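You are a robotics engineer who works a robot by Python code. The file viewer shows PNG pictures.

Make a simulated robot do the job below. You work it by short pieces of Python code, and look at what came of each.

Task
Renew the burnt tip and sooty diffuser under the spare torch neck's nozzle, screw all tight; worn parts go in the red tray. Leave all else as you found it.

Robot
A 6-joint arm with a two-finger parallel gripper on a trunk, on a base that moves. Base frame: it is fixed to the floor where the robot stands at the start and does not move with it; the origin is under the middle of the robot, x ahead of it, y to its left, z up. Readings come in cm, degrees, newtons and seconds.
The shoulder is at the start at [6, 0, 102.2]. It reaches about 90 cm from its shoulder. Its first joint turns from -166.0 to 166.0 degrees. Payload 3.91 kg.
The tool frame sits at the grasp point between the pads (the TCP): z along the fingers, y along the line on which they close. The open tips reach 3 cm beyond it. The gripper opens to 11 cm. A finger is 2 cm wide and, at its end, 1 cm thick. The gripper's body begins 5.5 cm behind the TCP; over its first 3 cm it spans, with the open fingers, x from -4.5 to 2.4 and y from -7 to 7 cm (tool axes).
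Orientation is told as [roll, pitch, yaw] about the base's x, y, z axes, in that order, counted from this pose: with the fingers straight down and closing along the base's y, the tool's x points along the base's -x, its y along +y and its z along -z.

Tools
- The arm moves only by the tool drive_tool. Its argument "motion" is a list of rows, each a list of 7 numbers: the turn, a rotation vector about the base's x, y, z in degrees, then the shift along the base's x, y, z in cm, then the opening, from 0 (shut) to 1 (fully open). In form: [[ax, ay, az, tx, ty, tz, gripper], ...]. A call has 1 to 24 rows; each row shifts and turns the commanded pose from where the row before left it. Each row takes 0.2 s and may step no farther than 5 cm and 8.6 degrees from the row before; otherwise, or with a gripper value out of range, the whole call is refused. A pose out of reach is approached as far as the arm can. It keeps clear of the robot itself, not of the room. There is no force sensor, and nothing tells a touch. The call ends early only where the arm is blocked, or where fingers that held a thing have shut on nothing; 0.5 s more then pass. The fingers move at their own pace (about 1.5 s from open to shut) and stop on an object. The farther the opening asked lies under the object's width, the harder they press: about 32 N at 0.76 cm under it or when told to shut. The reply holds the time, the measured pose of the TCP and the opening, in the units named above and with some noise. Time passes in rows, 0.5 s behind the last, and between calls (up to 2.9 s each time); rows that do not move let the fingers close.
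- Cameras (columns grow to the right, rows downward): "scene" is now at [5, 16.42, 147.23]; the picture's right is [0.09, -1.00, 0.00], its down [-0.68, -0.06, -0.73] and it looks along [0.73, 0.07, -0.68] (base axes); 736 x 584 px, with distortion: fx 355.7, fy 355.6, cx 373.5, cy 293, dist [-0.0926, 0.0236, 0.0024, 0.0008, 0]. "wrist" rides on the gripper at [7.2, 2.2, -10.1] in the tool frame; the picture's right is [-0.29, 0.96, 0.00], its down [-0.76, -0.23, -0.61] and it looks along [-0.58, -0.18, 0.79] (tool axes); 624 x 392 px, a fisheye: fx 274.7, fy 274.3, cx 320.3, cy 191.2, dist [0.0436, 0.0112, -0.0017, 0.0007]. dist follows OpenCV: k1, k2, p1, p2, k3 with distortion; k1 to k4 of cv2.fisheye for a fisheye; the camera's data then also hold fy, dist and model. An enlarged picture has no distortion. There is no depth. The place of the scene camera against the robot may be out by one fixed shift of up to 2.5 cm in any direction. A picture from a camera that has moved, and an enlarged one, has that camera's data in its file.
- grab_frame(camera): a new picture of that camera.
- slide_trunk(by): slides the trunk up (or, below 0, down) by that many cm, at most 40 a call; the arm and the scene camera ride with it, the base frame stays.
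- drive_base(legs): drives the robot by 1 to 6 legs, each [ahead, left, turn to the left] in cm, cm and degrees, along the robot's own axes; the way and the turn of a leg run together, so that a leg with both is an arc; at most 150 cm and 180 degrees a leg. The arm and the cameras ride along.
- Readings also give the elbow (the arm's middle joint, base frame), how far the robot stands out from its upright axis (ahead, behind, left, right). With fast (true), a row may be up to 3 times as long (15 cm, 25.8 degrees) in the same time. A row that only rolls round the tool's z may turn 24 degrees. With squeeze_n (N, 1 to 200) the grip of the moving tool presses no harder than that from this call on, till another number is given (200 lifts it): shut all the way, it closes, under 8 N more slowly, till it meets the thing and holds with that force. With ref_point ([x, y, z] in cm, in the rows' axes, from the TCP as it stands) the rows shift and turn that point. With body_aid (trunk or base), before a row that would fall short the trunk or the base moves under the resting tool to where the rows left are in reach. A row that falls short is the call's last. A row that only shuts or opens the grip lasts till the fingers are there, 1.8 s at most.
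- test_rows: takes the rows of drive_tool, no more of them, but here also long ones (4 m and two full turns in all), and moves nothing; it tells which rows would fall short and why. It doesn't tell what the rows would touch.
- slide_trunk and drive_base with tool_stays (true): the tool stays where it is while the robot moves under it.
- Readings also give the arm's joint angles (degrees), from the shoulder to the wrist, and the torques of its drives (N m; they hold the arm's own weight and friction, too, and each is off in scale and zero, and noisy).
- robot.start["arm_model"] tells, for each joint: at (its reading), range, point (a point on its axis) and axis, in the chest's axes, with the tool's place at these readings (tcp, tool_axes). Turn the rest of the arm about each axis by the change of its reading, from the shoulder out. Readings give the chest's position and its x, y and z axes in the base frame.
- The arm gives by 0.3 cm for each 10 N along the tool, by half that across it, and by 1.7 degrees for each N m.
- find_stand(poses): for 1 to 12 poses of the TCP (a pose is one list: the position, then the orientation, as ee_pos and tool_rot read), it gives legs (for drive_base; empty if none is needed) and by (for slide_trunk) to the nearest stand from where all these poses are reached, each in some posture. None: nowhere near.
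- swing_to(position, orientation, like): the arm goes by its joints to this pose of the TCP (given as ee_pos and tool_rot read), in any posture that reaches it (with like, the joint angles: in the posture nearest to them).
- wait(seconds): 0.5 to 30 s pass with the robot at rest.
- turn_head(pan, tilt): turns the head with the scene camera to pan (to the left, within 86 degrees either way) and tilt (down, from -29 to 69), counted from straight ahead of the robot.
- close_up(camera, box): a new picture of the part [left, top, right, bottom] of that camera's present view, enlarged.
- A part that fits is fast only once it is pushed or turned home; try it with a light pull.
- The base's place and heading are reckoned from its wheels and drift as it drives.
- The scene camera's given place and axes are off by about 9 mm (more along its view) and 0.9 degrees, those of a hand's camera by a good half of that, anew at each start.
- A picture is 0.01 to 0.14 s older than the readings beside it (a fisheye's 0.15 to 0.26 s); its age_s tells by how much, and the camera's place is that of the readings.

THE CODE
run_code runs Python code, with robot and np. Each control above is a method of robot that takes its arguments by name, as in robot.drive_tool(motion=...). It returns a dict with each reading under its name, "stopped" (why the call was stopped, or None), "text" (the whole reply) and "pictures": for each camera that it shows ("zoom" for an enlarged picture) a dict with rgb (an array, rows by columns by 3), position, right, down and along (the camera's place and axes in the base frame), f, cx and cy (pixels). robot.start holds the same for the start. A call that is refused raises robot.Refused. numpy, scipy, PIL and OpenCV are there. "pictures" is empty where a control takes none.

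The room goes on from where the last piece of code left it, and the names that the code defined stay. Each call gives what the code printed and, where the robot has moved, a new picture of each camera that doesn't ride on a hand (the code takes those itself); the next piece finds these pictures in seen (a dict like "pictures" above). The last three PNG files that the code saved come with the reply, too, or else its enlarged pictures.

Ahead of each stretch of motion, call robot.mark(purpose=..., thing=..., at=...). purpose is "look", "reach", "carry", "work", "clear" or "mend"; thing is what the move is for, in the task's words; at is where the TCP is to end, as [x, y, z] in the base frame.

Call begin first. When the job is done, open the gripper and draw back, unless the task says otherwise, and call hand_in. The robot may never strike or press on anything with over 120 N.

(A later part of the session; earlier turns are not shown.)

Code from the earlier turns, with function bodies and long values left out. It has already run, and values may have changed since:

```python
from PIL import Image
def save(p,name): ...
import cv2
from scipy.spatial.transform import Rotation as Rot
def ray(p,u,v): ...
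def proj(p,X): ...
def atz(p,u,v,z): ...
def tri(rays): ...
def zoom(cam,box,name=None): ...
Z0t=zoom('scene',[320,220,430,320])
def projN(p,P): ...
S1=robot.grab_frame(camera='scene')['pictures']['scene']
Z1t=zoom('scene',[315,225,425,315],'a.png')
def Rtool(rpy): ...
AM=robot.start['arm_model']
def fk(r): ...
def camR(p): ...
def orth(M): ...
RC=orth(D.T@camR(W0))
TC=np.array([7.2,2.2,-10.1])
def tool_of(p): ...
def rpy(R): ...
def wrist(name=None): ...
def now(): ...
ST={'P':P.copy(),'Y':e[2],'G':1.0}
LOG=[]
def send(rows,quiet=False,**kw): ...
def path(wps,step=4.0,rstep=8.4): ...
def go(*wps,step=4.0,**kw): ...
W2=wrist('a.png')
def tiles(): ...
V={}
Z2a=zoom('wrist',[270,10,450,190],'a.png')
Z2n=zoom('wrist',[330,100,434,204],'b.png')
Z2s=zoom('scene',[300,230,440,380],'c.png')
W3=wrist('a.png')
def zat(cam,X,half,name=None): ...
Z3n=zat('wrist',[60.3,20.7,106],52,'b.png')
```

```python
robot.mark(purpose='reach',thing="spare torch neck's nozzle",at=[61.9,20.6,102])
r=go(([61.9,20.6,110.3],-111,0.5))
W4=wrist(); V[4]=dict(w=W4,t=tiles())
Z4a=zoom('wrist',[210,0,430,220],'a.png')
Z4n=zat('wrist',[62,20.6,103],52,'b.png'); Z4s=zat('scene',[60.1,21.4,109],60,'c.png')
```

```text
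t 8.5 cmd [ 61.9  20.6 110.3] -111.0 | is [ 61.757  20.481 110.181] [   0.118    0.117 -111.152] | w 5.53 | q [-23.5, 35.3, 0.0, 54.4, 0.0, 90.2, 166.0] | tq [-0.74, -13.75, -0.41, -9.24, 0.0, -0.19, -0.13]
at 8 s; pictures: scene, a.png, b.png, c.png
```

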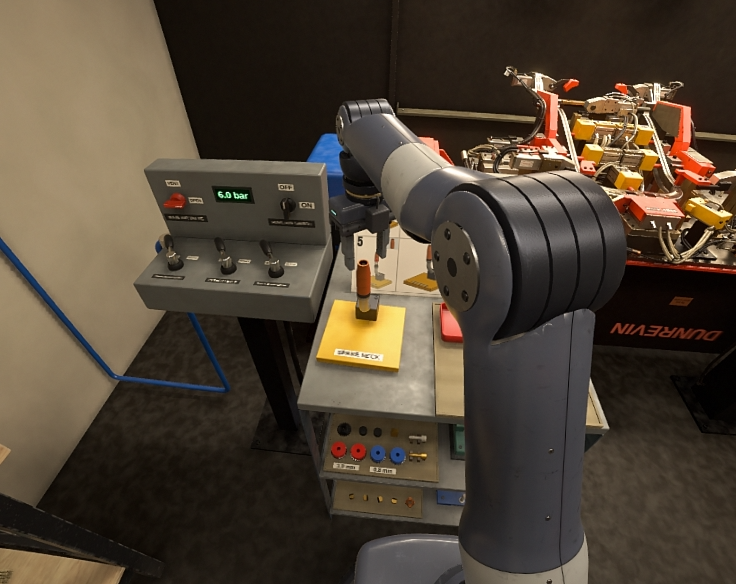

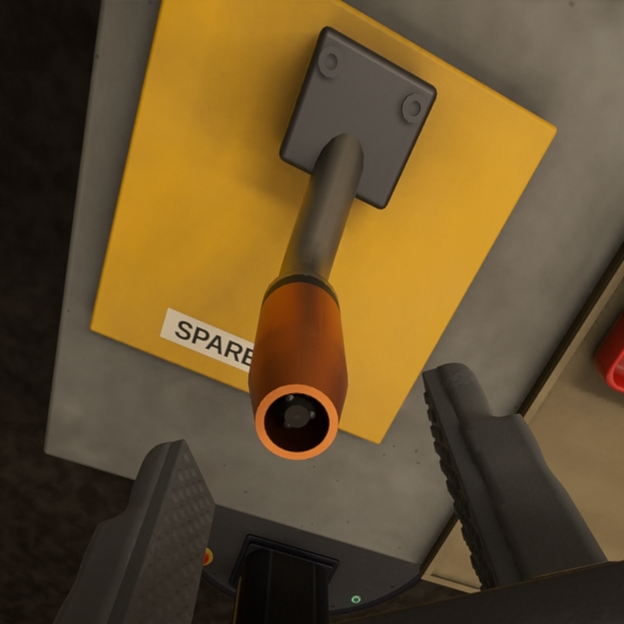

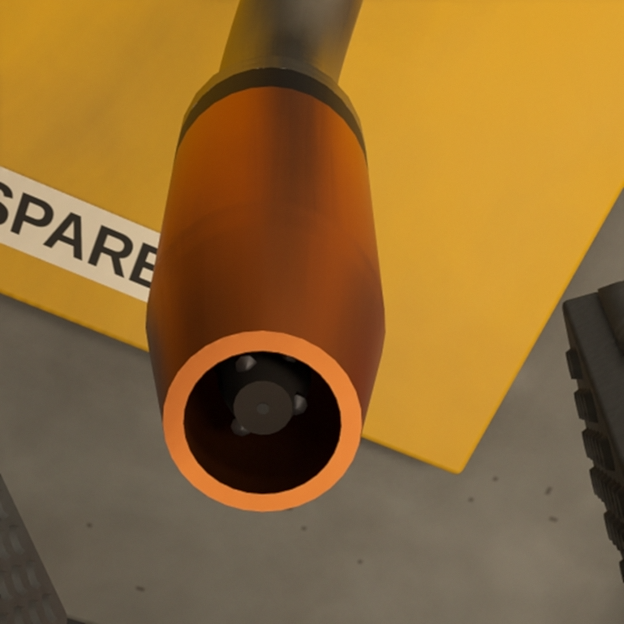

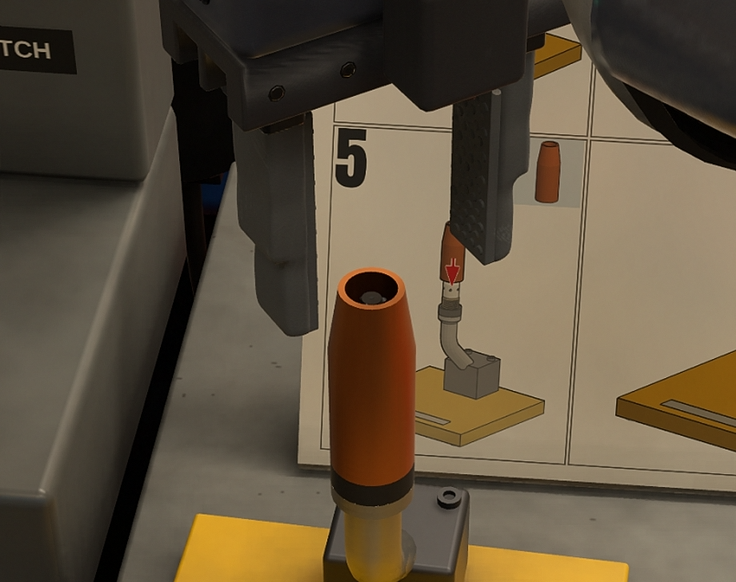

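```python
for s,o,P,e in LOG:
    F,A=fk(o); print('cmd',s['P'],'cam',P,'ee',o['ee_pos'],'fk',F,'| cam',e,'ee',o['tool_rot'],'fk',rpy(orth(A)),o['chest position'])
def rimfit(p,c0,r0,n=90,inner=False,span=0.18,ang=(0,360)):
    im=cv2.GaussianBlur(p['rgb'].astype(np.float32),(0,0),1.0); pts=[]
    for a in np.radians(np.linspace(ang[0],ang[1],n,endpoint=False)):
        rr=r0 if np.isscalar(r0) else 1/np.hypot(np.cos(a)/r0[0],np.sin(a)/r0[1])
        s=np.arange(rr*(1-span),rr*(1+span),0.25)
        x=(c0[0]+s*np.cos(a)).astype(np.float32);y=(c0[1]+s*np.sin(a)).astype(np.float32)
        v=cv2.remap(im,x[None],y[None],cv2.INTER_CUBIC)[0]
        g=np.linalg.norm(v[4:]-v[:-4],axis=1); i=g.argmax()+2
        pts.append((x[i],y[i]))
    pts=np.array(pts,np.float32)
    for it in range(4):
        (cx,cy),(A,B),th=cv2.fitEllipse(pts); t=np.radians(th)
        d=pts-[cx,cy]; u=d@[np.cos(t),np.sin(t)]; w=d@[-np.sin(t),np.cos(t)]
        res=(np.hypot(u/A*2,w/B*2)-1)*(A+B)/4
        pts=pts[np.abs(res)<max(0.7,2*np.median(np.abs(res))*1.3)]
    return pts,((cx,cy),(A,B),th)
R3,e3=rimfit(Z3n,(422,317),58,span=.12); R4,e4=rimfit(Z4n,(263,422),(79,71),span=.12); R2,e2=rimfit(Z2n,(316,426),(45,43),span=.12,ang=(88,235))
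R3o,e3o=rimfit(Z3n,(422,317),73,span=.1); R4o,e4o=rimfit(Z4n,(263,421),(99,90),span=.08)
print(len(R3),e3,len(R4),e4,len(R2),e2,e3o,e4o,sep='\n')
```

```text
cmd [ 53.   18.5 117. ] cam [ 52.866  18.605 117.042] ee [52.89, 18.78, 117.05] fk [ 52.96   18.575 117.093] | cam [  0.067  -0.112 -15.025] ee [0.1, 0.0, -14.9] fk [  0.149  -0.115 -14.975] [26.57, -25.39, 102.21]
cmd [ 60.   20.7 116. ] cam [ 60.122  20.618 116.064] ee [60.1, 20.81, 115.98] fk [ 60.102  20.644 116.065] | cam [ -0.223  -0.281 -68.129] ee [-0.3, -0.3, -68.1] fk [ -0.327  -0.317 -68.076] [26.6, -25.37, 102.21]
cmd [ 61.9  20.6 110.3] cam [ 61.757  20.481 110.181] ee [61.83, 20.59, 110.27] fk [ 61.777  20.435 110.302] | cam [   0.118    0.117 -111.152] ee [0.1, 0.0, -111.0] fk [  -0.01     0.054 -111.063] [26.6, -25.37, 102.21]
90
((421.2264404296875, 317.2395324707031), (112.09554290771484, 118.91236877441406), 53.057987213134766)
90
((261.8748779296875, 422.07879638671875), (142.6240234375, 157.24703979492188), 93.42707061767578)
90
((330.7208557128906, 416.77923583984375), (99.03302764892578, 124.96049499511719), 68.34207153320312)
((421.31719970703125, 316.3760986328125), (142.19265747070312, 150.47474670410156), 53.44712829589844)
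((261.8847961425781, 420.7388610839844), (180.49856567382812, 198.81002807617188), 94.2303237915039)
at 8 s; pictures: none, as the robot has not moved
```

```python
from scipy.optimize import least_squares
sift=cv2.SIFT_create(contrastThreshold=0.02)
def feats(v):
    if 'f' in v: return v['f']
    dirs=[];des=[]
    w=v['w']; Rw=orth(camR(w))
    for p in v['t']:
        g=cv2.cvtColor(p['rgb'],cv2.COLOR_RGB2GRAY); k,d=sift.detectAndCompute(g,None)
        if d is None: continue
        uv=np.array([q.pt for q in k]); sz=np.array([q.size for q in k])
        c=np.stack([(uv[:,0]-p['cx'])/p['f'],(uv[:,1]-p['cy'])/p['f'],np.ones(len(uv))],1)
        c=c@orth(camR(p)).T@Rw; c/=np.linalg.norm(c,axis=1)[:,None]
        ok=sz<25
        dirs.append(c[ok]);des.append(d[ok])
    d=np.concatenate(des); d=np.sqrt(d/d.sum(1)[:,None])
    v['f']=(np.concatenate(dirs),d); return v['f']
def campose(w,x):
    P,R=tool_of(w); return P+R@(TC+x[3:6]),R@RC@Rot.from_rotvec(np.radians(x[:3])).as_matrix()
def match(a,b,x,gate=2.5):
    ca,da=feats(V[a]);cb,db=feats(V[b])
    oa,Ra=campose(V[a]['w'],x);ob,Rb=campose(V[b]['w'],x); t=(ob-oa)/np.linalg.norm(ob-oa)
    A=ca@Ra.T;B=cb@Rb.T; n=np.cross(t,A); n/=np.linalg.norm(n,axis=1)[:,None]
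    S=da@db.T; S[np.abs(n@B.T)>np.radians(gate)]=0
    S[(A@t)[:,None]<(B@t)[None]+0.01]=0
    out=[];seen_=set()
    for i in range(len(A)):
        j=S[i].argmax()
        if S[i,j]<0.9: continue
        far=cb@cb[j]<np.cos(np.radians(0.4)); s2=(S[i]*far).max()
        if np.sqrt(max(2-2*S[i,j],0))<0.72*np.sqrt(2-2*s2):
            key=tuple(np.round(ca[i]*400).astype(int))
            if key in seen_: continue
            seen_.add(key); out.append((ca[i],cb[j]))
    return np.array(out).reshape(-1,2,3)
def epi(x,M):
    res=[]
    for (a,b),m in M.items():
        if len(m)==0: continue
        oa,Ra=campose(V[a]['w'],x);ob,Rb=campose(V[b]['w'],x); t=(ob-oa)/np.linalg.norm(ob-oa)
        A=m[:,0]@Ra.T;B=m[:,1]@Rb.T; na=np.cross(t,A); nb=np.cross(t,B)
        res.append(np.degrees((na*B).sum(1)/np.sqrt((na**2).sum(1)+(nb**2).sum(1))))
    return np.concatenate(res)
x0=np.zeros(6)
M={k:match(*k,x0) for k in [(2,3),(2,4),(3,4)]}; print({k:len(m) for k,m in M.items()})
x=x0
for fs in (10,3,1):
    s=least_squares(lambda x:np.r_[epi(x,M)/0.04,x[:3]/0.5,x[3:]/0.5],x,loss='cauchy',f_scale=fs); x=s.x
    e=epi(x,M); print(x,np.median(np.abs(e)),(np.abs(e)<.1).sum(),np.sqrt(np.diag(np.linalg.inv(s.jac.T@s.jac))))
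print([ (t['along'],t['f']) for t in V[4]['t']])
```

```text
{(2, 3): 236, (2, 4): 89, (3, 4): 193}
[-0.479 -2.802  4.098 -0.371  1.182 -0.741] 0.20084480398996768 119 [0.032 0.084 0.107 0.017 0.032 0.515]
[-0.654 -1.536  2.484 -0.162  0.755 -0.144] 0.1744361801747628 208 [0.05  0.13  0.17  0.022 0.051 0.507]
[ 0.81   1.013 -1.796 -0.222 -0.162  0.033] 0.1833655525670479 231 [0.072 0.151 0.219 0.019 0.059 0.503]
[(array([-0.372, -0.478, -0.795]), 763.2), (array([-0.372, -0.478, -0.795]), 903.4), (array([-0.372, -0.478, -0.795]), 815.4), (array([-0.372, -0.478, -0.795]), 538.0), (array([-0.372, -0.478, -0.795]), 906.9), (array([-0.372, -0.478, -0.795]), 1077.7), (array([-0.372, -0.478, -0.795]), 985.7), (array([-0.372, -0.478, -0.795]), 681.0)]
at 8 s; pictures: none, as the robot has not moved
```

```python
ims=[]
for (a,b),m in M.items():
    im=np.concatenate([V[a]['w']['rgb'],V[b]['w']['rgb']],1).copy()
    e=epi(x0,{(a,b):m})
    for (ca,cb),ee in zip(m,e):
        pa=proj(V[a]['w'],V[a]['w']['position']+camR(V[a]['w'])@ca);pb=proj(V[b]['w'],V[b]['w']['position']+camR(V[b]['w'])@cb)+[624,0]
        col=(0,255,0) if abs(ee)<.3 else (255,0,255)
        cv2.circle(im,tuple(pa.astype(int)),2,col,-1);cv2.circle(im,tuple(pb.astype(int)),2,col,-1)
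    ims.append(im)
Image.fromarray(np.concatenate(ims,0)).save('a.png')
```

```text
at 8 s; pictures: a.png
```

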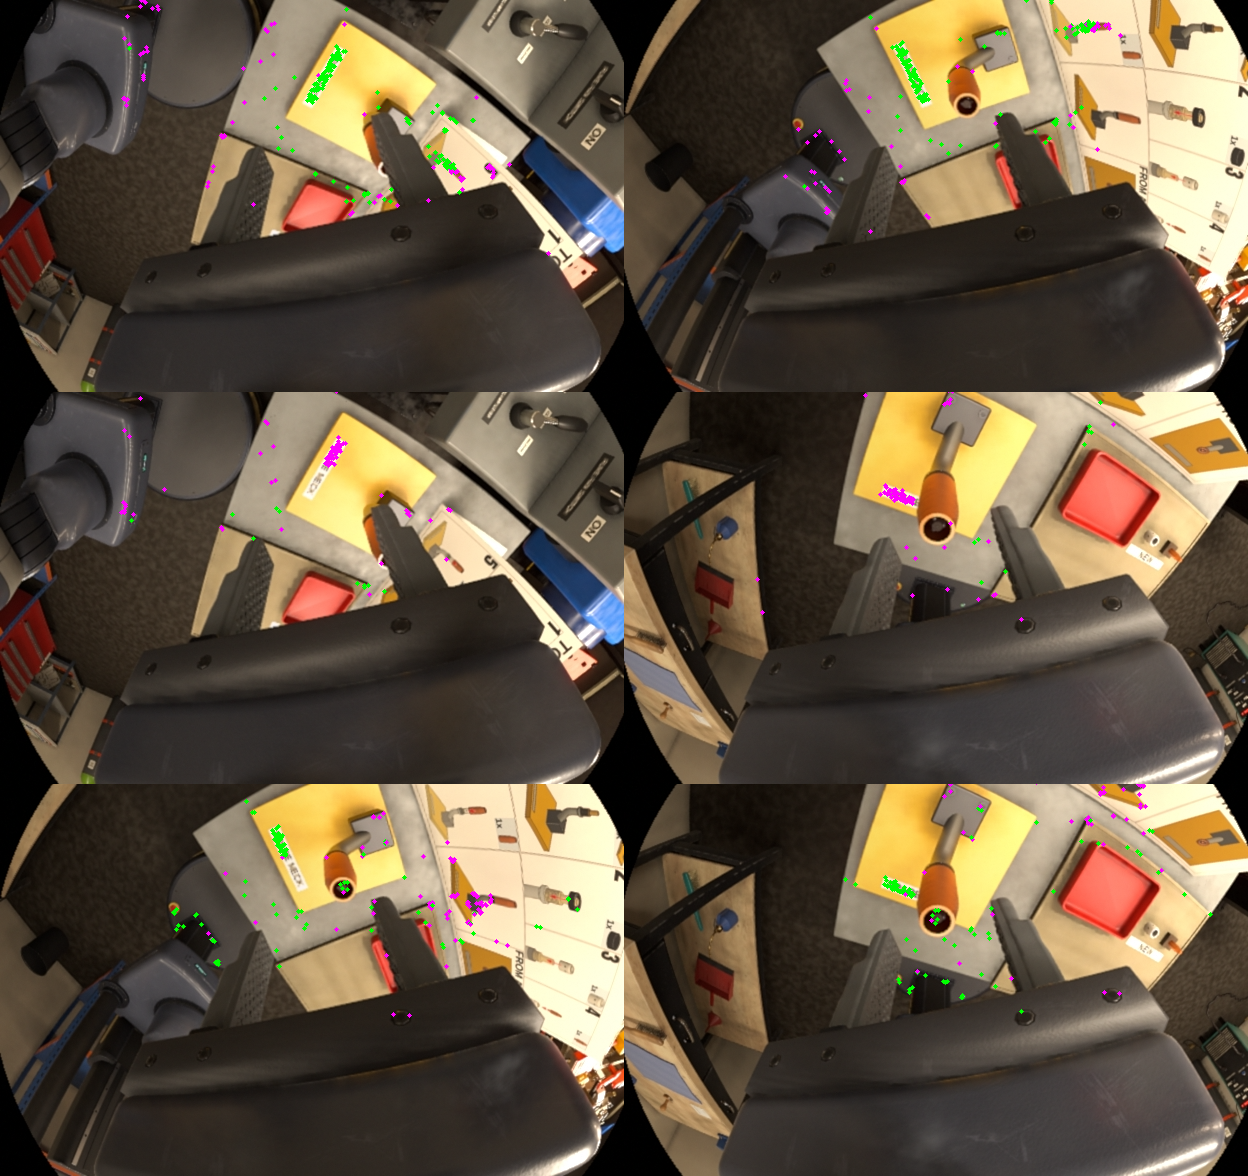

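```python
Z4a2=zoom('wrist',[210,0,430,220]); W4b=wrist()
def shift(a,b):
    ga=cv2.cvtColor(a['rgb'],cv2.COLOR_RGB2GRAY);gb=cv2.cvtColor(b['rgb'],cv2.COLOR_RGB2GRAY)
    p=cv2.goodFeaturesToTrack(ga,60,0.05,10); q,st,_=cv2.calcOpticalFlowPyrLK(ga,gb,p,None)
    d=(q-p)[st[:,0]==1,0]; return np.median(d,0),np.percentile(np.linalg.norm(d,axis=1),[50,90])
print(shift(Z4a,Z4a2),shift(W4,W4b),W4['position'],W4b['position'],W4['right'],W4b['right'],W4['age_s'],W4b['age_s'])
for k in (2,3,4): print(V[k]['w']['position'],V[k]['t'][0]['position'],V[k]['t'][-1]['position'],V[k]['w']['right'],V[k]['t'][-1]['right'])
for (a,b),m in M.items():
    pa=m[:,0,:2]/m[:,0,2:];pb=m[:,1,:2]/m[:,1,2:]
    E,inl=cv2.findEssentialMat(pa,pb,np.eye(3),cv2.USAC_ACCURATE,0.9999,0.0008)
    n,R,t,_=cv2.recoverPose(E,pa,pb,np.eye(3),mask=inl.copy())
    oa,Ra=campose(V[a]['w'],x0);ob,Rb=campose(V[b]['w'],x0)
    Rn=Rb.T@Ra; tn=Rb.T@(oa-ob); tn/=np.linalg.norm(tn)
    print(a,b,inl.sum(),len(m),np.degrees(Rot.from_matrix(R).as_rotvec()),np.degrees(Rot.from_matrix(Rn).as_rotvec()),np.degrees(Rot.from_matrix(R).magnitude()),np.degrees(Rot.from_matrix(Rn).magnitude()),t.T,tn)
```

```text
(array([-0.006, -0.004], dtype=float32), array([0.036, 0.075])) (array([-0.004, -0.   ], dtype=float32), array([0.015, 0.036])) [ 66.38  26.39 120.3 ] [ 66.38  26.39 120.3 ] [ 0.788 -0.615  0.001] [ 0.788 -0.615  0.001] 0.229 0.229
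[ 46.46  22.59 127.13] [ 46.46  22.59 127.13] [ 46.46  22.59 127.13] [0.527 0.85  0.001] [0.527 0.85  0.001]
[ 59.5   28.18 126.12] [ 59.5   28.18 126.12] [ 59.5   28.18 126.12] [ 0.996  0.088 -0.003] [ 0.996  0.088 -0.003]
[ 66.38  26.39 120.3 ] [ 66.38  26.39 120.3 ] [ 66.38  26.39 120.3 ] [ 0.788 -0.615  0.001] [ 0.788 -0.615  0.001]
2 3 181 236 [  0.498  32.308 -40.8  ] [  0.195  32.618 -41.909] 52.044587586240674 53.10681058383805 [[-0.949  0.285  0.13 ]] [-0.948  0.287  0.136]
2 4 59 89 [  0.953  59.501 -75.658] [ -0.058  58.43  -76.332] 96.25739339719438 96.12812701358875 [[-0.616  0.766  0.183]] [-0.624  0.761  0.178]
3 4 115 193 [  0.094  27.033 -34.842] [ -0.489  26.06  -34.233] 44.099046156084775 43.025615993490796 [[-0.705  0.638 -0.31 ]] [-0.71   0.629 -0.318]
at 8 s; pictures: 082_zoom.png
```

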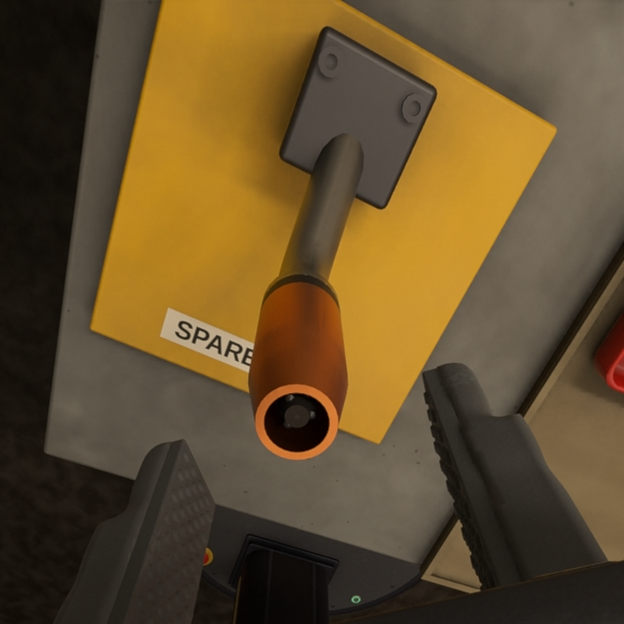

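```python
r=robot.wait(seconds=0.5); print(r['text']); print(now())
Z4a2=zoom('wrist',[210,0,430,220]); W5=wrist(); print(shift(Z4a,Z4a2))
V[5]=dict(w=W5,t=tiles())
Z5n=zat('wrist',[62,20.6,103],52,'b.png'); Z5s=zat('scene',[60.1,21.4,109],60); Z5p=zoom('wrist',[480,110,570,200],'a.png')
print(shift(Z4s,Z5s))
```

```text
t: 9.0
ee_pos: [61.81, 20.59, 110.28]
tool_rot: [0.1, 0.0, -110.9]
grip_width: 5.53
joint angles: [-23.5, 35.3, 0.0, 54.4, 0.0, 90.2, 165.9]
joint torques: [-0.42, -13.72, -0.49, -9.61, 0.06, -0.14, -0.12]
elbow: [42.61, -6.97, 133.76]
trunk travel left (down, up): [-46.2, 12.8]
robot x, y, heading: [26.49, -25.81, 31.4]
stands out: [63.5, 29.6, 29.6, 29.6]
chest position: [26.6, -25.37, 102.21]
chest axes: [[0.8533, 0.5215, -0.0008], [-0.5215, 0.8533, -0.0009], [0.0002, 0.0012, 1.0]]
head pan, tilt: [5.2, 43.1]
(array([ 61.744,  20.478, 110.181]), array([   0.139,    0.113, -111.02 ]))
(array([-1.041,  2.304], dtype=float32), array([2.68, 3.66]))
(array([-0.047, -0.028], dtype=float32), array([0.064, 0.713]))
at 9 s; pictures: scene, b.png, a.png
```

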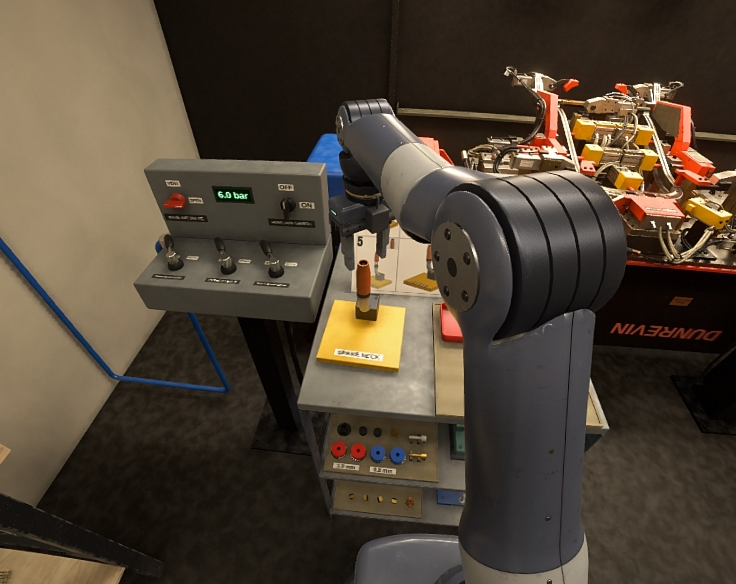

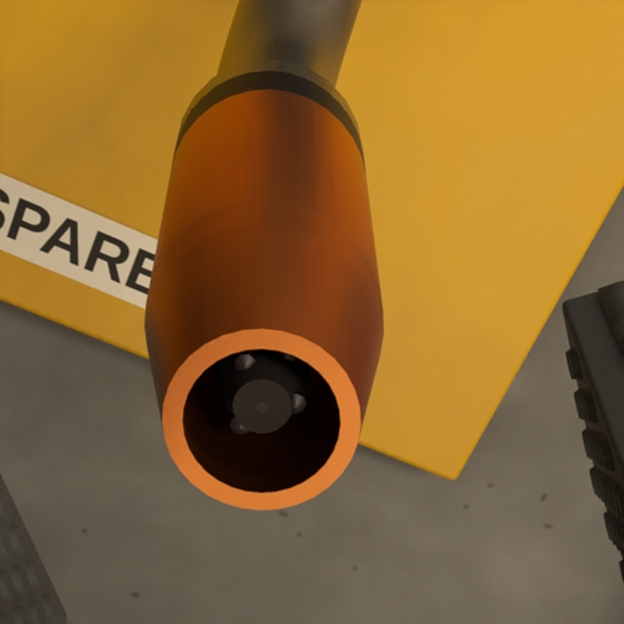

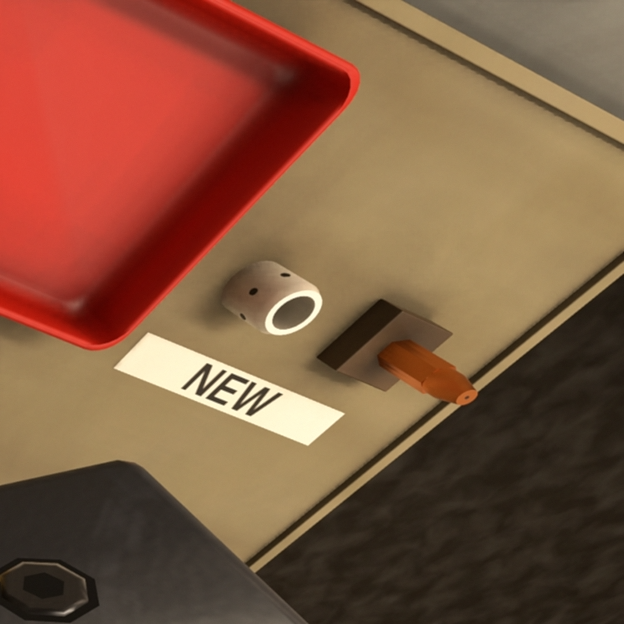

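```python
def vpose(k,x,d):
    w=V[k]['w'];P,R=tool_of(w)
    if k in d:
        q=d[k]; P=P+q[:3]; R=Rot.from_rotvec(np.radians(q[3:6])).as_matrix()@R
        if 'vel' in V[k]:
            v=V[k]['vel']; P=P-q[6]*v[:3]; R=Rot.from_rotvec([0,0,-np.radians(q[6]*v[3])]).as_matrix()@R
    return P+R@(TC+x[3:6]),R@RC@Rot.from_rotvec(np.radians(x[:3])).as_matrix()
V[2]['vel']=np.array([21.6,6.2,10.9,-46.4])/6; V[3]['vel']=np.array([7,2.2,-1,-53])/7
def solve(M,x,sp=0.03,sr=0.04,verbose=True):
    ks=sorted({k for p in M for k in p})
    def unpack(z): return z[:6],{k:z[6+7*i:13+7*i] for i,k in enumerate(ks)}
    def ep(z):
        x,d=unpack(z); C={k:vpose(k,x,d) for k in ks};res=[]
        for (a,b),m in M.items():
            (oa,Ra),(ob,Rb)=C[a],C[b]; t=(ob-oa)/np.linalg.norm(ob-oa)
            A=m[:,0]@Ra.T;B=m[:,1]@Rb.T; na=np.cross(t,A); nb=np.cross(t,B)
            res.append(np.degrees((na*B).sum(1)/np.sqrt((na**2).sum(1)+(nb**2).sum(1))))
        return np.concatenate(res)
    sig=np.r_[[.4]*3,[.4]*3,np.concatenate([[sp,sp,sp,sr,sr,(0.5 if 'vel' in V[k] else sr),0.2] for k in ks])]
    z=np.r_[x,np.zeros(7*len(ks))]
    for c in (.5,.3,.15,.08,.05,.04,.04):
        w=1/np.sqrt(1+(ep(z)/c)**2)**1.5
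        s=least_squares(lambda z:np.r_[w*ep(z)/0.04,z/sig],z); z=s.x
    e=ep(z); x,d=unpack(z)
    if verbose:
        print('x',x,'med',np.median(np.abs(e)),(np.abs(e)<.08).sum(),len(e),'sd',np.sqrt(np.diag(np.linalg.inv(s.jac.T@s.jac)))[:6])
        for k in d: print(k,d[k])
    return x,d
M={k:match(*k,x0,1.5) for k in [(2,3),(2,5),(3,5)]}
XC,DV=solve(M,x0)
def cor(p,k=None):
    q=dict(p)
    if k is None: o,R=campose(p,XC)
    else: o,R=vpose(k,XC,DV)
    q['position']=o;q['right'],q['down'],q['along']=R.T; return q
R5,e5=rimfit(Z5n,(262,420),(79,71),span=.12); R5o,e5o=rimfit(Z5n,(262,419),(99,90),span=.08)
def circ(obs,c0,r0):
    def f(z):
        return np.concatenate([[np.linalg.norm(atz(p,u,v,z[2])[:2]-z[:2])-z[3] for u,v in pts] for p,pts in obs])
    s=least_squares(f,np.r_[c0,r0],loss='soft_l1',f_scale=.01); return s.x,np.median(np.abs(s.fun))
print(circ([(cor(Z3n,3),R3o),(cor(Z5n,5),R5o)],[62,20.6,105],1),circ([(cor(Z3n,3),R3),(cor(Z5n,5),R5)],[62,20.6,105],1))
print(tri([ray(cor(Z2n,2),316,426),ray(cor(Z3n,3),421.3,317.5),ray(cor(Z5n,5),*e5[0])]))
```

```text
x [-0.24   0.096  0.463 -0.192  0.034 -0.04 ] med 0.014816615759433199 409 554 sd [0.071 0.223 0.288 0.099 0.087 0.4  ]
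2 [ 0.017 -0.019 -0.02  -0.01  -0.023  0.136 -0.032]
3 [-0.012  0.05   0.037  0.046  0.024  0.053  0.126]
5 [-0.005 -0.03  -0.018 -0.032 -0.    -0.005  0.   ]
(array([ 61.837,  20.952, 106.415,   0.997]), np.float64(0.006155028739180335)) (array([ 61.836,  20.95 , 106.415,   0.789]), np.float64(0.006526449440276194))
(array([ 61.827,  20.768, 106.126]), [0.181, 0.094, 0.124])
at 9 s; pictures: none, as the robot has not moved
```

```python
def draw(p,curves,name,col=(0,255,0)):
    im=p['rgb'].copy()
    for c in curves:
        uv=projN(p,np.array(c,float)); cv2.polylines(im,[(uv*16).astype(np.int32)],False,col,1,cv2.LINE_AA,4)
    Image.fromarray(im).save(name)
def ring(c,r):
    a=np.linspace(0,2*np.pi,49); return np.array(c)+r*np.stack([np.cos(a),np.sin(a),0*a],1)
def fingers(w,wd):
    P,R=tool_of(w); return [[P+R@np.array(q) for q in [(1,s*wd/2,-3),(1,s*wd/2,3),(-1,s*wd/2,3),(-1,s*wd/2,-3)]] for s in (1,-1)]+[[P,P+R[:,2]*12]]
Zf=zoom('wrist',[245,80,425,260])
draw(cor(Zf,5),fingers(W5,5.53)+[ring([61.84,20.95,106.4],1),ring([61.84,20.95,104.2],1.3),ring([61.84,20.95,98.8],1.3)],'a.png')
Zf2=zoom('wrist',[235,135,325,225],'b.png'); Zf3=zoom('wrist',[340,105,440,205],'c.png')
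```

```text
at 9 s; pictures: a.png, b.png, c.png
```

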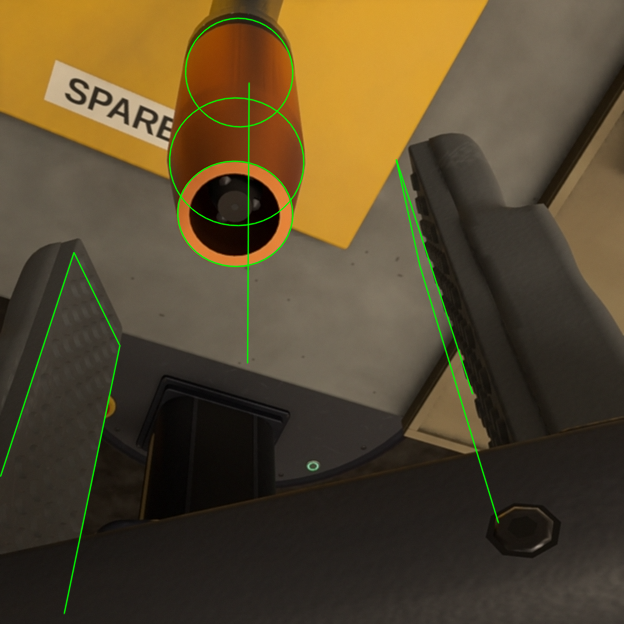

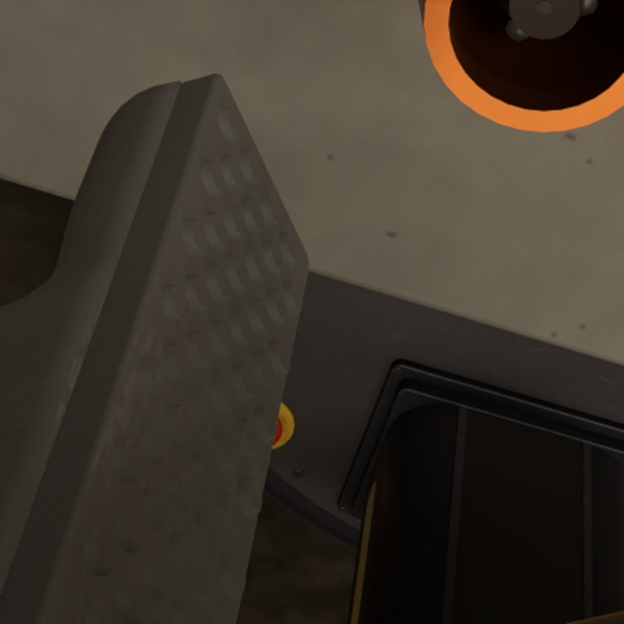

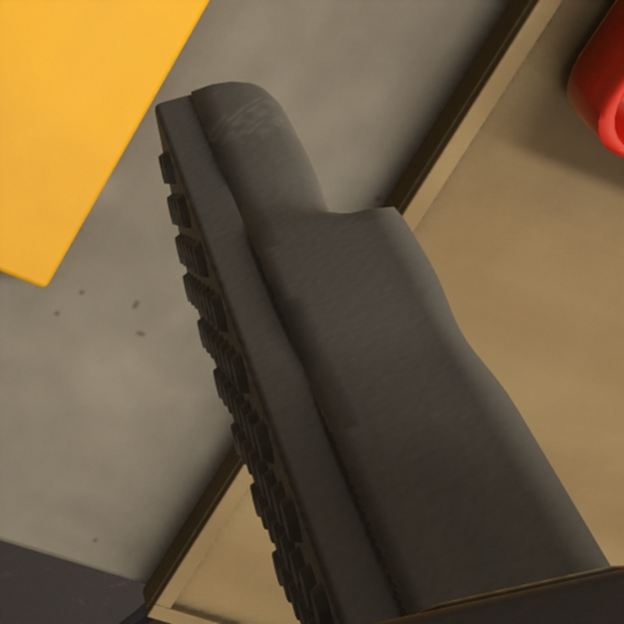

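```python
def cdir(p,u,v):
    o,d=ray(p,u,v); c=orth(camR(p)).T@d; return c/np.linalg.norm(c)
FO=[(cdir(Zf2,218,71),1,-1,5.53),(cdir(Zf2,309,265),-1,-1,5.53),(cdir(Zf3,154,104),1,1,5.53)]
def solve(M,x,sp=0.04,sr=0.05,verbose=True,extra=None):
    ks=sorted({k for p in M for k in p})
    def unpack(z): return z[:6],{k:z[9+7*i:16+7*i] for i,k in enumerate(ks)}
    def ep(z):
        x,d=unpack(z); C={k:vpose(k,x,d) for k in ks};res=[]
        for (a,b),m in M.items():
            if len(m)==0: continue
            (oa,Ra),(ob,Rb)=C[a],C[b]; t=(ob-oa)/np.linalg.norm(ob-oa)
            A=m[:,0]@Ra.T;B=m[:,1]@Rb.T; na=np.cross(t,A); nb=np.cross(t,B)
            res.append(np.degrees((na*B).sum(1)/np.sqrt((na**2).sum(1)+(nb**2).sum(1))))
        return np.concatenate(res)
    def fr(z):
        R=RC@Rot.from_rotvec(np.radians(z[:3])).as_matrix(); o=TC+z[3:6]; res=[]
        for c,sx,sy,wd in FO:
            X=np.array([sx*(1+z[6]),sy*(wd/2+0.07+z[7]),3+z[8]])-o; X/=np.linalg.norm(X)
            res.append(np.degrees(R@c-X))
        return np.concatenate(res)
    sig=np.r_[[.33]*3,[.33]*3,.04,.05,.05,np.concatenate([[sp,sp,sp,sr,sr,(0.5 if 'vel' in V[k] else sr),0.2] for k in ks])]
    z=np.r_[x,np.zeros(3+7*len(ks))]
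    for c in (.5,.3,.15,.08,.05,.04,.03):
        w=1/np.sqrt(1+(ep(z)/c)**2)**1.5
        s=least_squares(lambda z:np.r_[w*ep(z)/0.03,fr(z)/0.08,z/sig],z); z=s.x
    e=ep(z); x,d=unpack(z)
    if verbose:
        print('x',x,z[6:9],'med',np.median(np.abs(e)),(np.abs(e)<.08).sum(),len(e),'sd',np.sqrt(np.diag(np.linalg.inv(s.jac.T@s.jac)))[:6],'fing',np.abs(fr(z)).max())
        for k in d: print(k,d[k])
    return x,d
XC,DV=solve(M,x0)
cN=circ([(cor(Z3n,3),R3o),(cor(Z5n,5),R5o)],[62,20.6,105],1); print(cN)
print(tri([ray(cor(Z2n,2),316,426),ray(cor(Z3n,3),421.3,317.5),ray(cor(Z5n,5),*e5[0])]))
draw(cor(Z2n,2),[ring(cN[0][:3],cN[0][3])],'b.png')
c=cN[0]
draw(cor(Zf,5),fingers(W5,5.53)+[ring(c[:3],1),ring(c[:3]-[0,0,2.2],1.3),ring(c[:3]-[0,0,7.6],1.3)],'a.png')
```

```text
x [-0.296  0.433  0.018 -0.23  -0.158 -0.383] [-0.004  0.019  0.008] med 0.014066499293586446 409 554 sd [0.068 0.125 0.154 0.076 0.037 0.148] fing 0.03210977544438207
2 [ 0.015  0.    -0.027  0.001 -0.03   0.047 -0.016]
3 [-0.023  0.076  0.03   0.054  0.035  0.029  0.132]
5 [ 0.009 -0.076 -0.003 -0.044  0.001  0.002  0.   ]
(array([ 61.715,  20.903, 106.831,   0.993]), np.float64(0.007263743123882782))
(array([ 61.708,  20.723, 106.552]), [0.178, 0.09, 0.123])
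at 9 s; pictures: b.png, a.png
```

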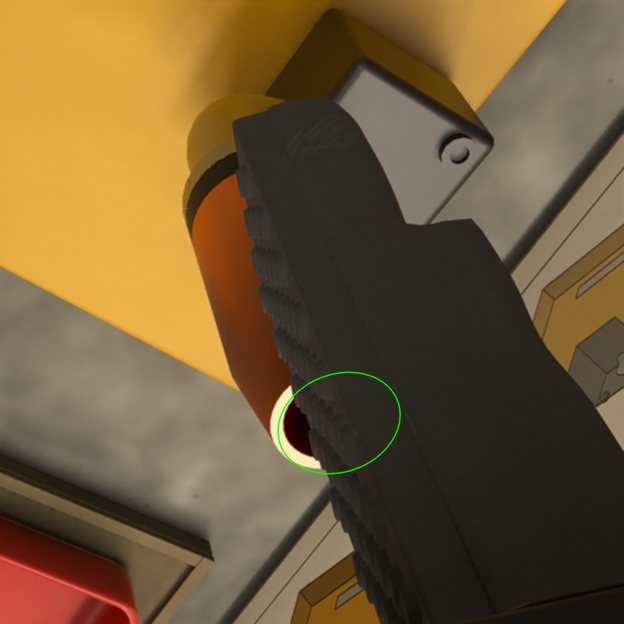

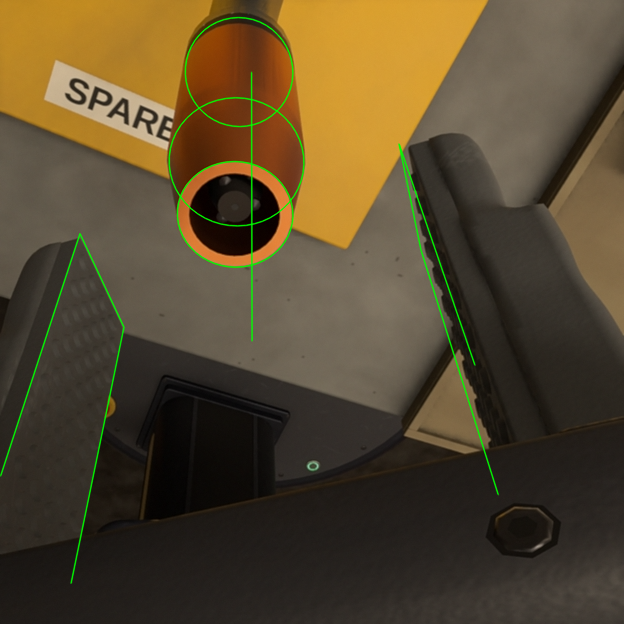

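```python
HOLD=(None,None,None)
r=go(([61.82,20.92,103.65],-111,0.42,2.3),HOLD,HOLD)
W6=wrist(); V[6]=dict(w=W6,t=tiles())
Z6n=zat('wrist',[61.72,20.85,102.5],85); Z6s=zat('scene',[60.1,21.4,106],60,'c.png')
c=np.array([61.72,20.85,106.75])
draw(cor(Z6n),fingers(W6,r['grip_width'])+[ring(c[:3],1),ring(c[:3]-[0,0,2.2],1.3),ring(c[:3]-[0,0,7.6],1.3)],'a.png')
```

```text
t 10.0 cmd [ 61.82  20.92 103.65] -111.0 | is [ 61.753  20.858 103.788] [   0.103   -0.094 -111.041] | w 4.64 | q [-23.7, 37.8, 0.0, 61.8, -0.1, 80.4, 166.2] | tq [-0.41, -14.58, -0.38, -9.04, 0.06, -0.13, -0.09]
at 10 s; pictures: scene, c.png, a.png
```

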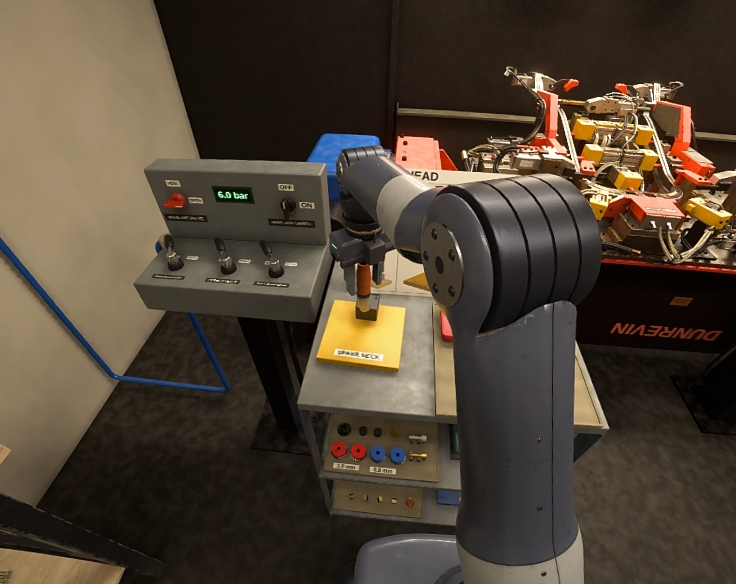

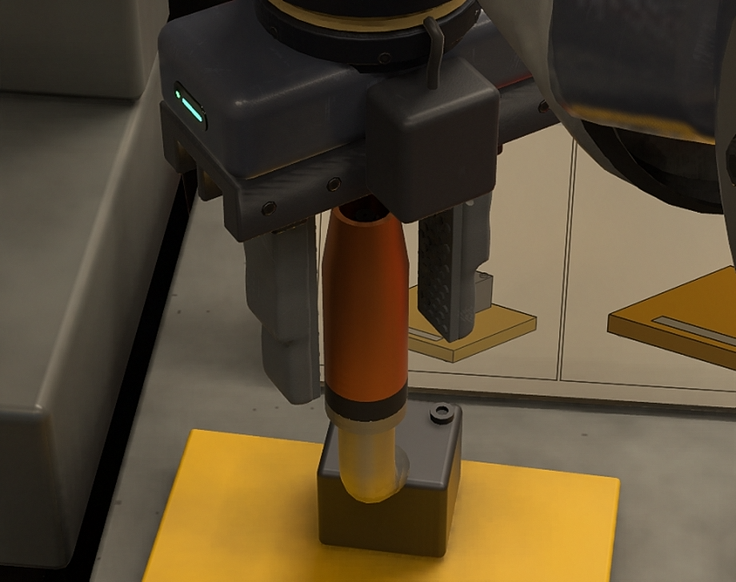

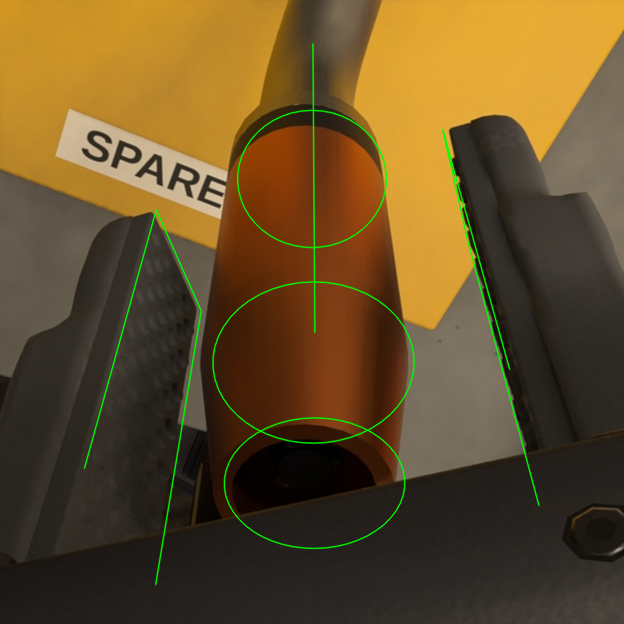

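```python
def jac(r):
    q=np.array(r['joint angles'])-np.array(AM['at']); R=np.eye(3); t=np.zeros(3); ax=[];pt=[]
    for j in range(7):
        a=np.array(AM['axis'][j],float)
        if np.linalg.norm(a)<.5: continue
        a/=np.linalg.norm(a); o=np.array(AM['point'][j],float)
        ax.append(R@a);pt.append(R@o+t)
        Rj=Rot.from_rotvec(a*np.radians(q[j])).as_matrix(); t=t+R@(o-Rj@o); R=R@Rj
    P=R@np.array(AM['tcp'])+t; C=np.array(r['chest axes']).T
    return np.array([np.r_[C@np.cross(a,P-o)/100,C@a] for a,o in zip(ax,pt)])
def tq(r): return np.array(r['joint torques'])[[0,1,3,4,5,6]]
def force(r,r0):
    J=jac(r); d=tq(r)-tq(r0); w=1/np.array([.15,.4,.25,.15,.15])
    F=np.linalg.lstsq(J[:5,:3]*w[:,None],(d[:5]+J[:5,5]*d[5])*w,rcond=None)[0]
    return 'F on thing %s  Mz %.2f'%(np.round(F,1),-d[5])
rF=r
r=go(([61.71,20.93,103.65],None,0.34),(None,None,0.0),HOLD)
print(force(r,rF))
Z7n=zat('wrist',[61.72,20.85,102.5],85,'a.png'); Z7s=zat('scene',[60.1,21.4,106],60,'c.png'); print(shift(Z6s,Z7s))
```

```text
t 10.9 cmd [ 61.71  20.93 103.65] -111.0 | is [ 61.721  20.827 103.736] [   0.134   -0.171 -110.964] | w 2.6 | q [-23.9, 37.8, 0.0, 61.9, -0.1, 80.4, 166.3] | tq [-0.13, -14.58, -0.3, -10.45, -0.07, -0.49, -0.08]
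F on thing [1.9 1.8 1. ]  Mz -0.01
(array([-0.595,  1.657], dtype=float32), array([ 4.85 , 81.449]))
at 11 s; pictures: scene, a.png, c.png
```

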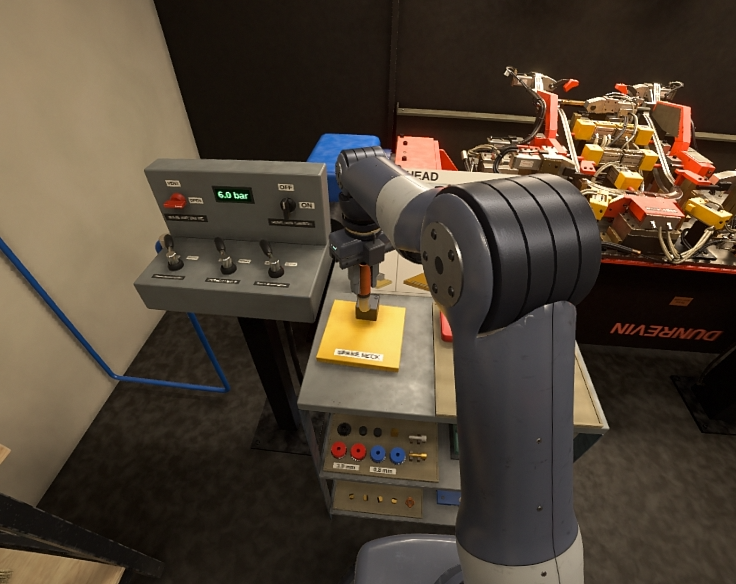

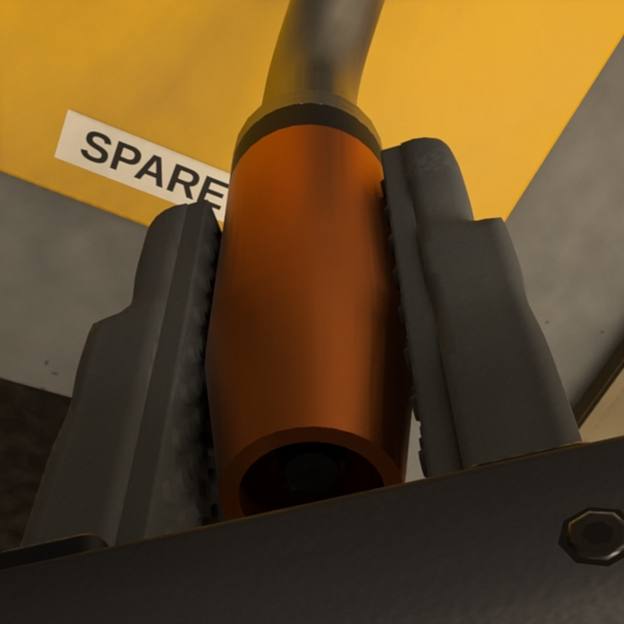

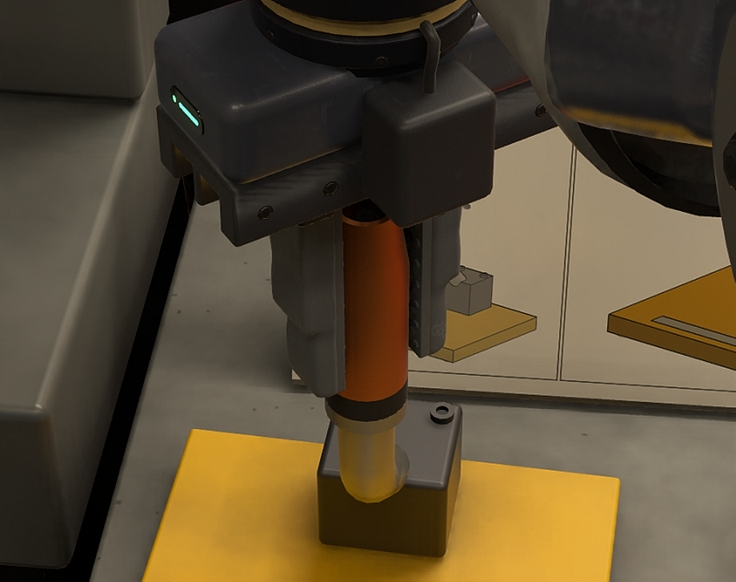

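```python
robot.mark(purpose='work',thing='nozzle',at=[61.7,20.9,104])
def roll(a,s=23.5,g=None):
    n=int(np.ceil(abs(a)/s-1e-9)); return [[0,0,a/n,0,0,0,ST['G'] if g is None else g]]*n
r=send(roll(24,6)); print(force(r,rF))
Z8n=zat('wrist',[61.72,20.85,102.5],85,'a.png'); Z8s=zat('scene',[60.1,21.4,106],60,'c.png')
```

```text
t 12.1 cmd [ 61.71  20.93 103.65] -87.0 | is [ 61.78   20.859 103.737] [  0.049  -0.307 -87.242] | w 2.59 | q [-23.9, 37.9, 0.0, 61.7, -0.1, 80.6, 142.5] | tq [0.01, -14.19, -0.39, -11.15, -0.23, -0.32, -0.13]
F on thing [2.4 1.8 1.6]  Mz 0.04
at 12 s; pictures: scene, a.png, c.png
```

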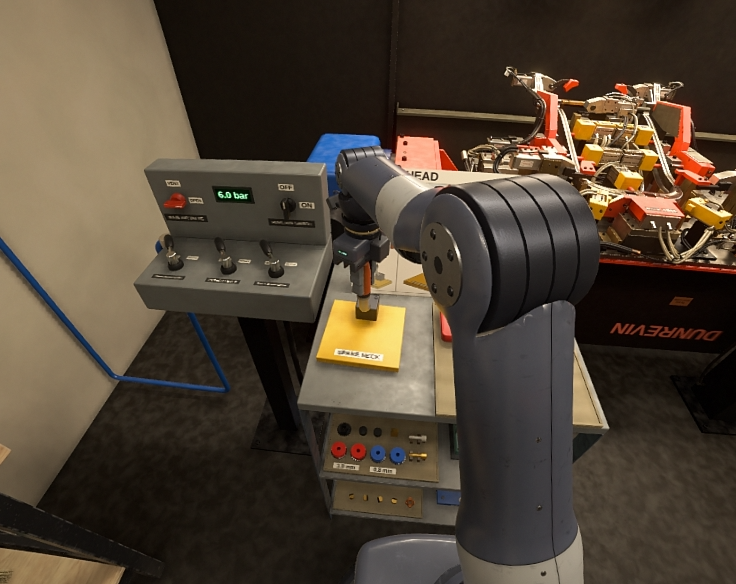

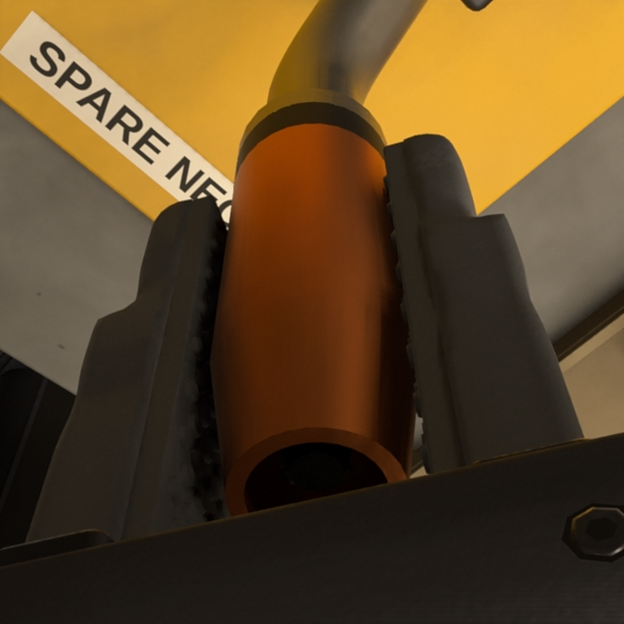

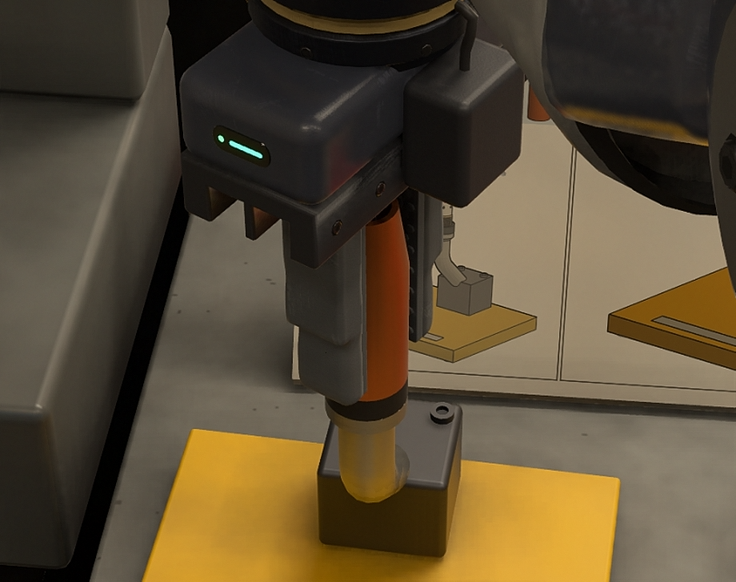

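```python
def dz(d): return [[0,0,0,0,0,d,ST['G']]]
r=send([[0,0,8,0,0,0.1,0]]+roll(148)+dz(0)); print(force(r,rF))
W9=wrist(); V[9]=dict(w=W9,t=tiles())
Z9n=zat('wrist',[61.72,20.85,102.5],85,'a.png'); Z9s=zat('scene',[60.1,21.4,106],60,'c.png')
```

```text
t 14.1 cmd [ 61.71  20.93 103.75] 69.0 | is [ 61.68   20.887 103.722] [ 0.006 -0.178 69.047] | w 2.59 | q [-23.8, 37.7, 0.0, 61.9, 0.1, 80.2, -13.9] | tq [0.21, -14.55, -0.42, -9.87, -0.22, -0.75, -0.16]
F on thing [ 2.8  1.7 -0. ]  Mz 0.07
at 14 s; pictures: scene, a.png, c.png
```

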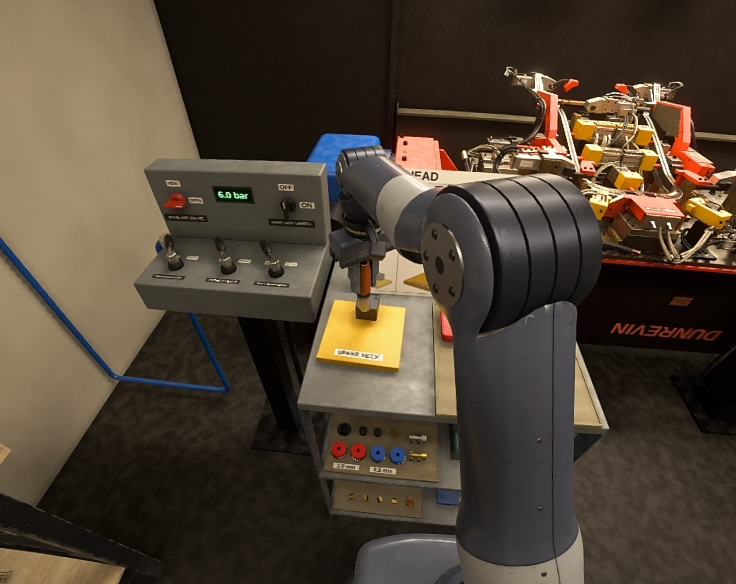

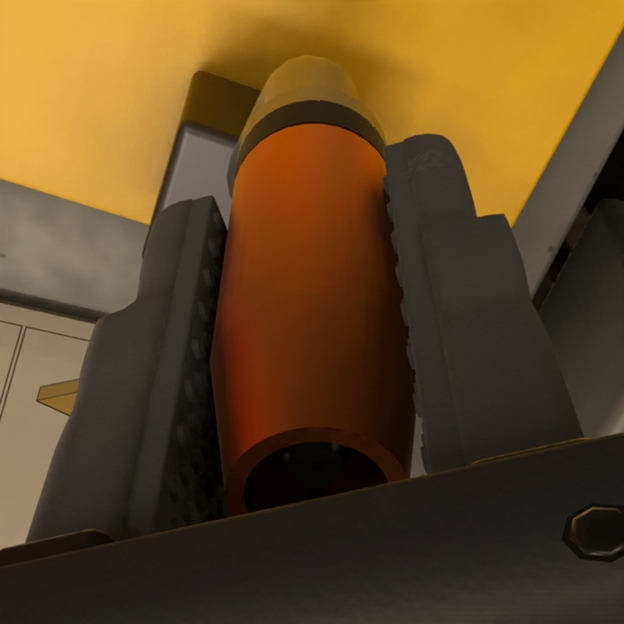

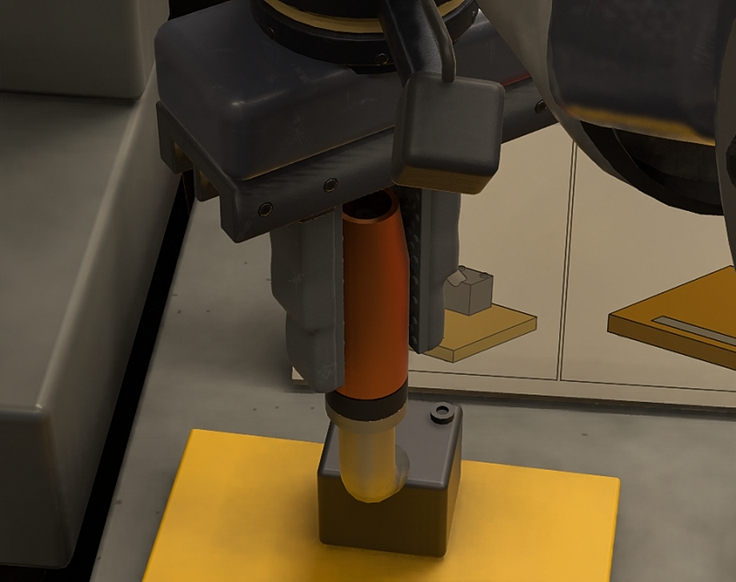

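```python
r=send([[0,0,8,0,0,0.1,0]]+roll(136)+[[0,0,8,0,0,0.12,0]]+dz(0)); print(force(r,rF))
W10=wrist(); V[10]=dict(w=W10,t=tiles())
Z10n=zat('wrist',[61.72,20.85,102.5],85,'a.png'); Z10s=zat('scene',[60.1,21.4,106],60,'c.png')
def strip(ps,box,name,k=4):
    l,t,r_,b=box
    Image.fromarray(np.concatenate([cv2.resize((255*(p['rgb'][t:b,l:r_]/255.)**.7).astype(np.uint8),None,fx=k,fy=k,interpolation=cv2.INTER_CUBIC) for p in ps],1)).save(name)
strip([Z7s,Z9s,Z10s],(315,350,420,450),'b.png')
```

```text
t 16.0 cmd [ 61.71  20.93 103.97] 221.0 | is [ 61.693  20.787 103.825] [   0.053   -0.06  -138.955] | w 2.59 | q [-23.8, 37.7, 0.0, 61.7, 0.1, 80.7, -165.8] | tq [-0.18, -16.48, -0.4, -11.38, -0.14, -0.26, -0.1]
F on thing [1.3 1.  4.7]  Mz 0.01
at 16 s; pictures: scene, a.png, c.png, b.png
```

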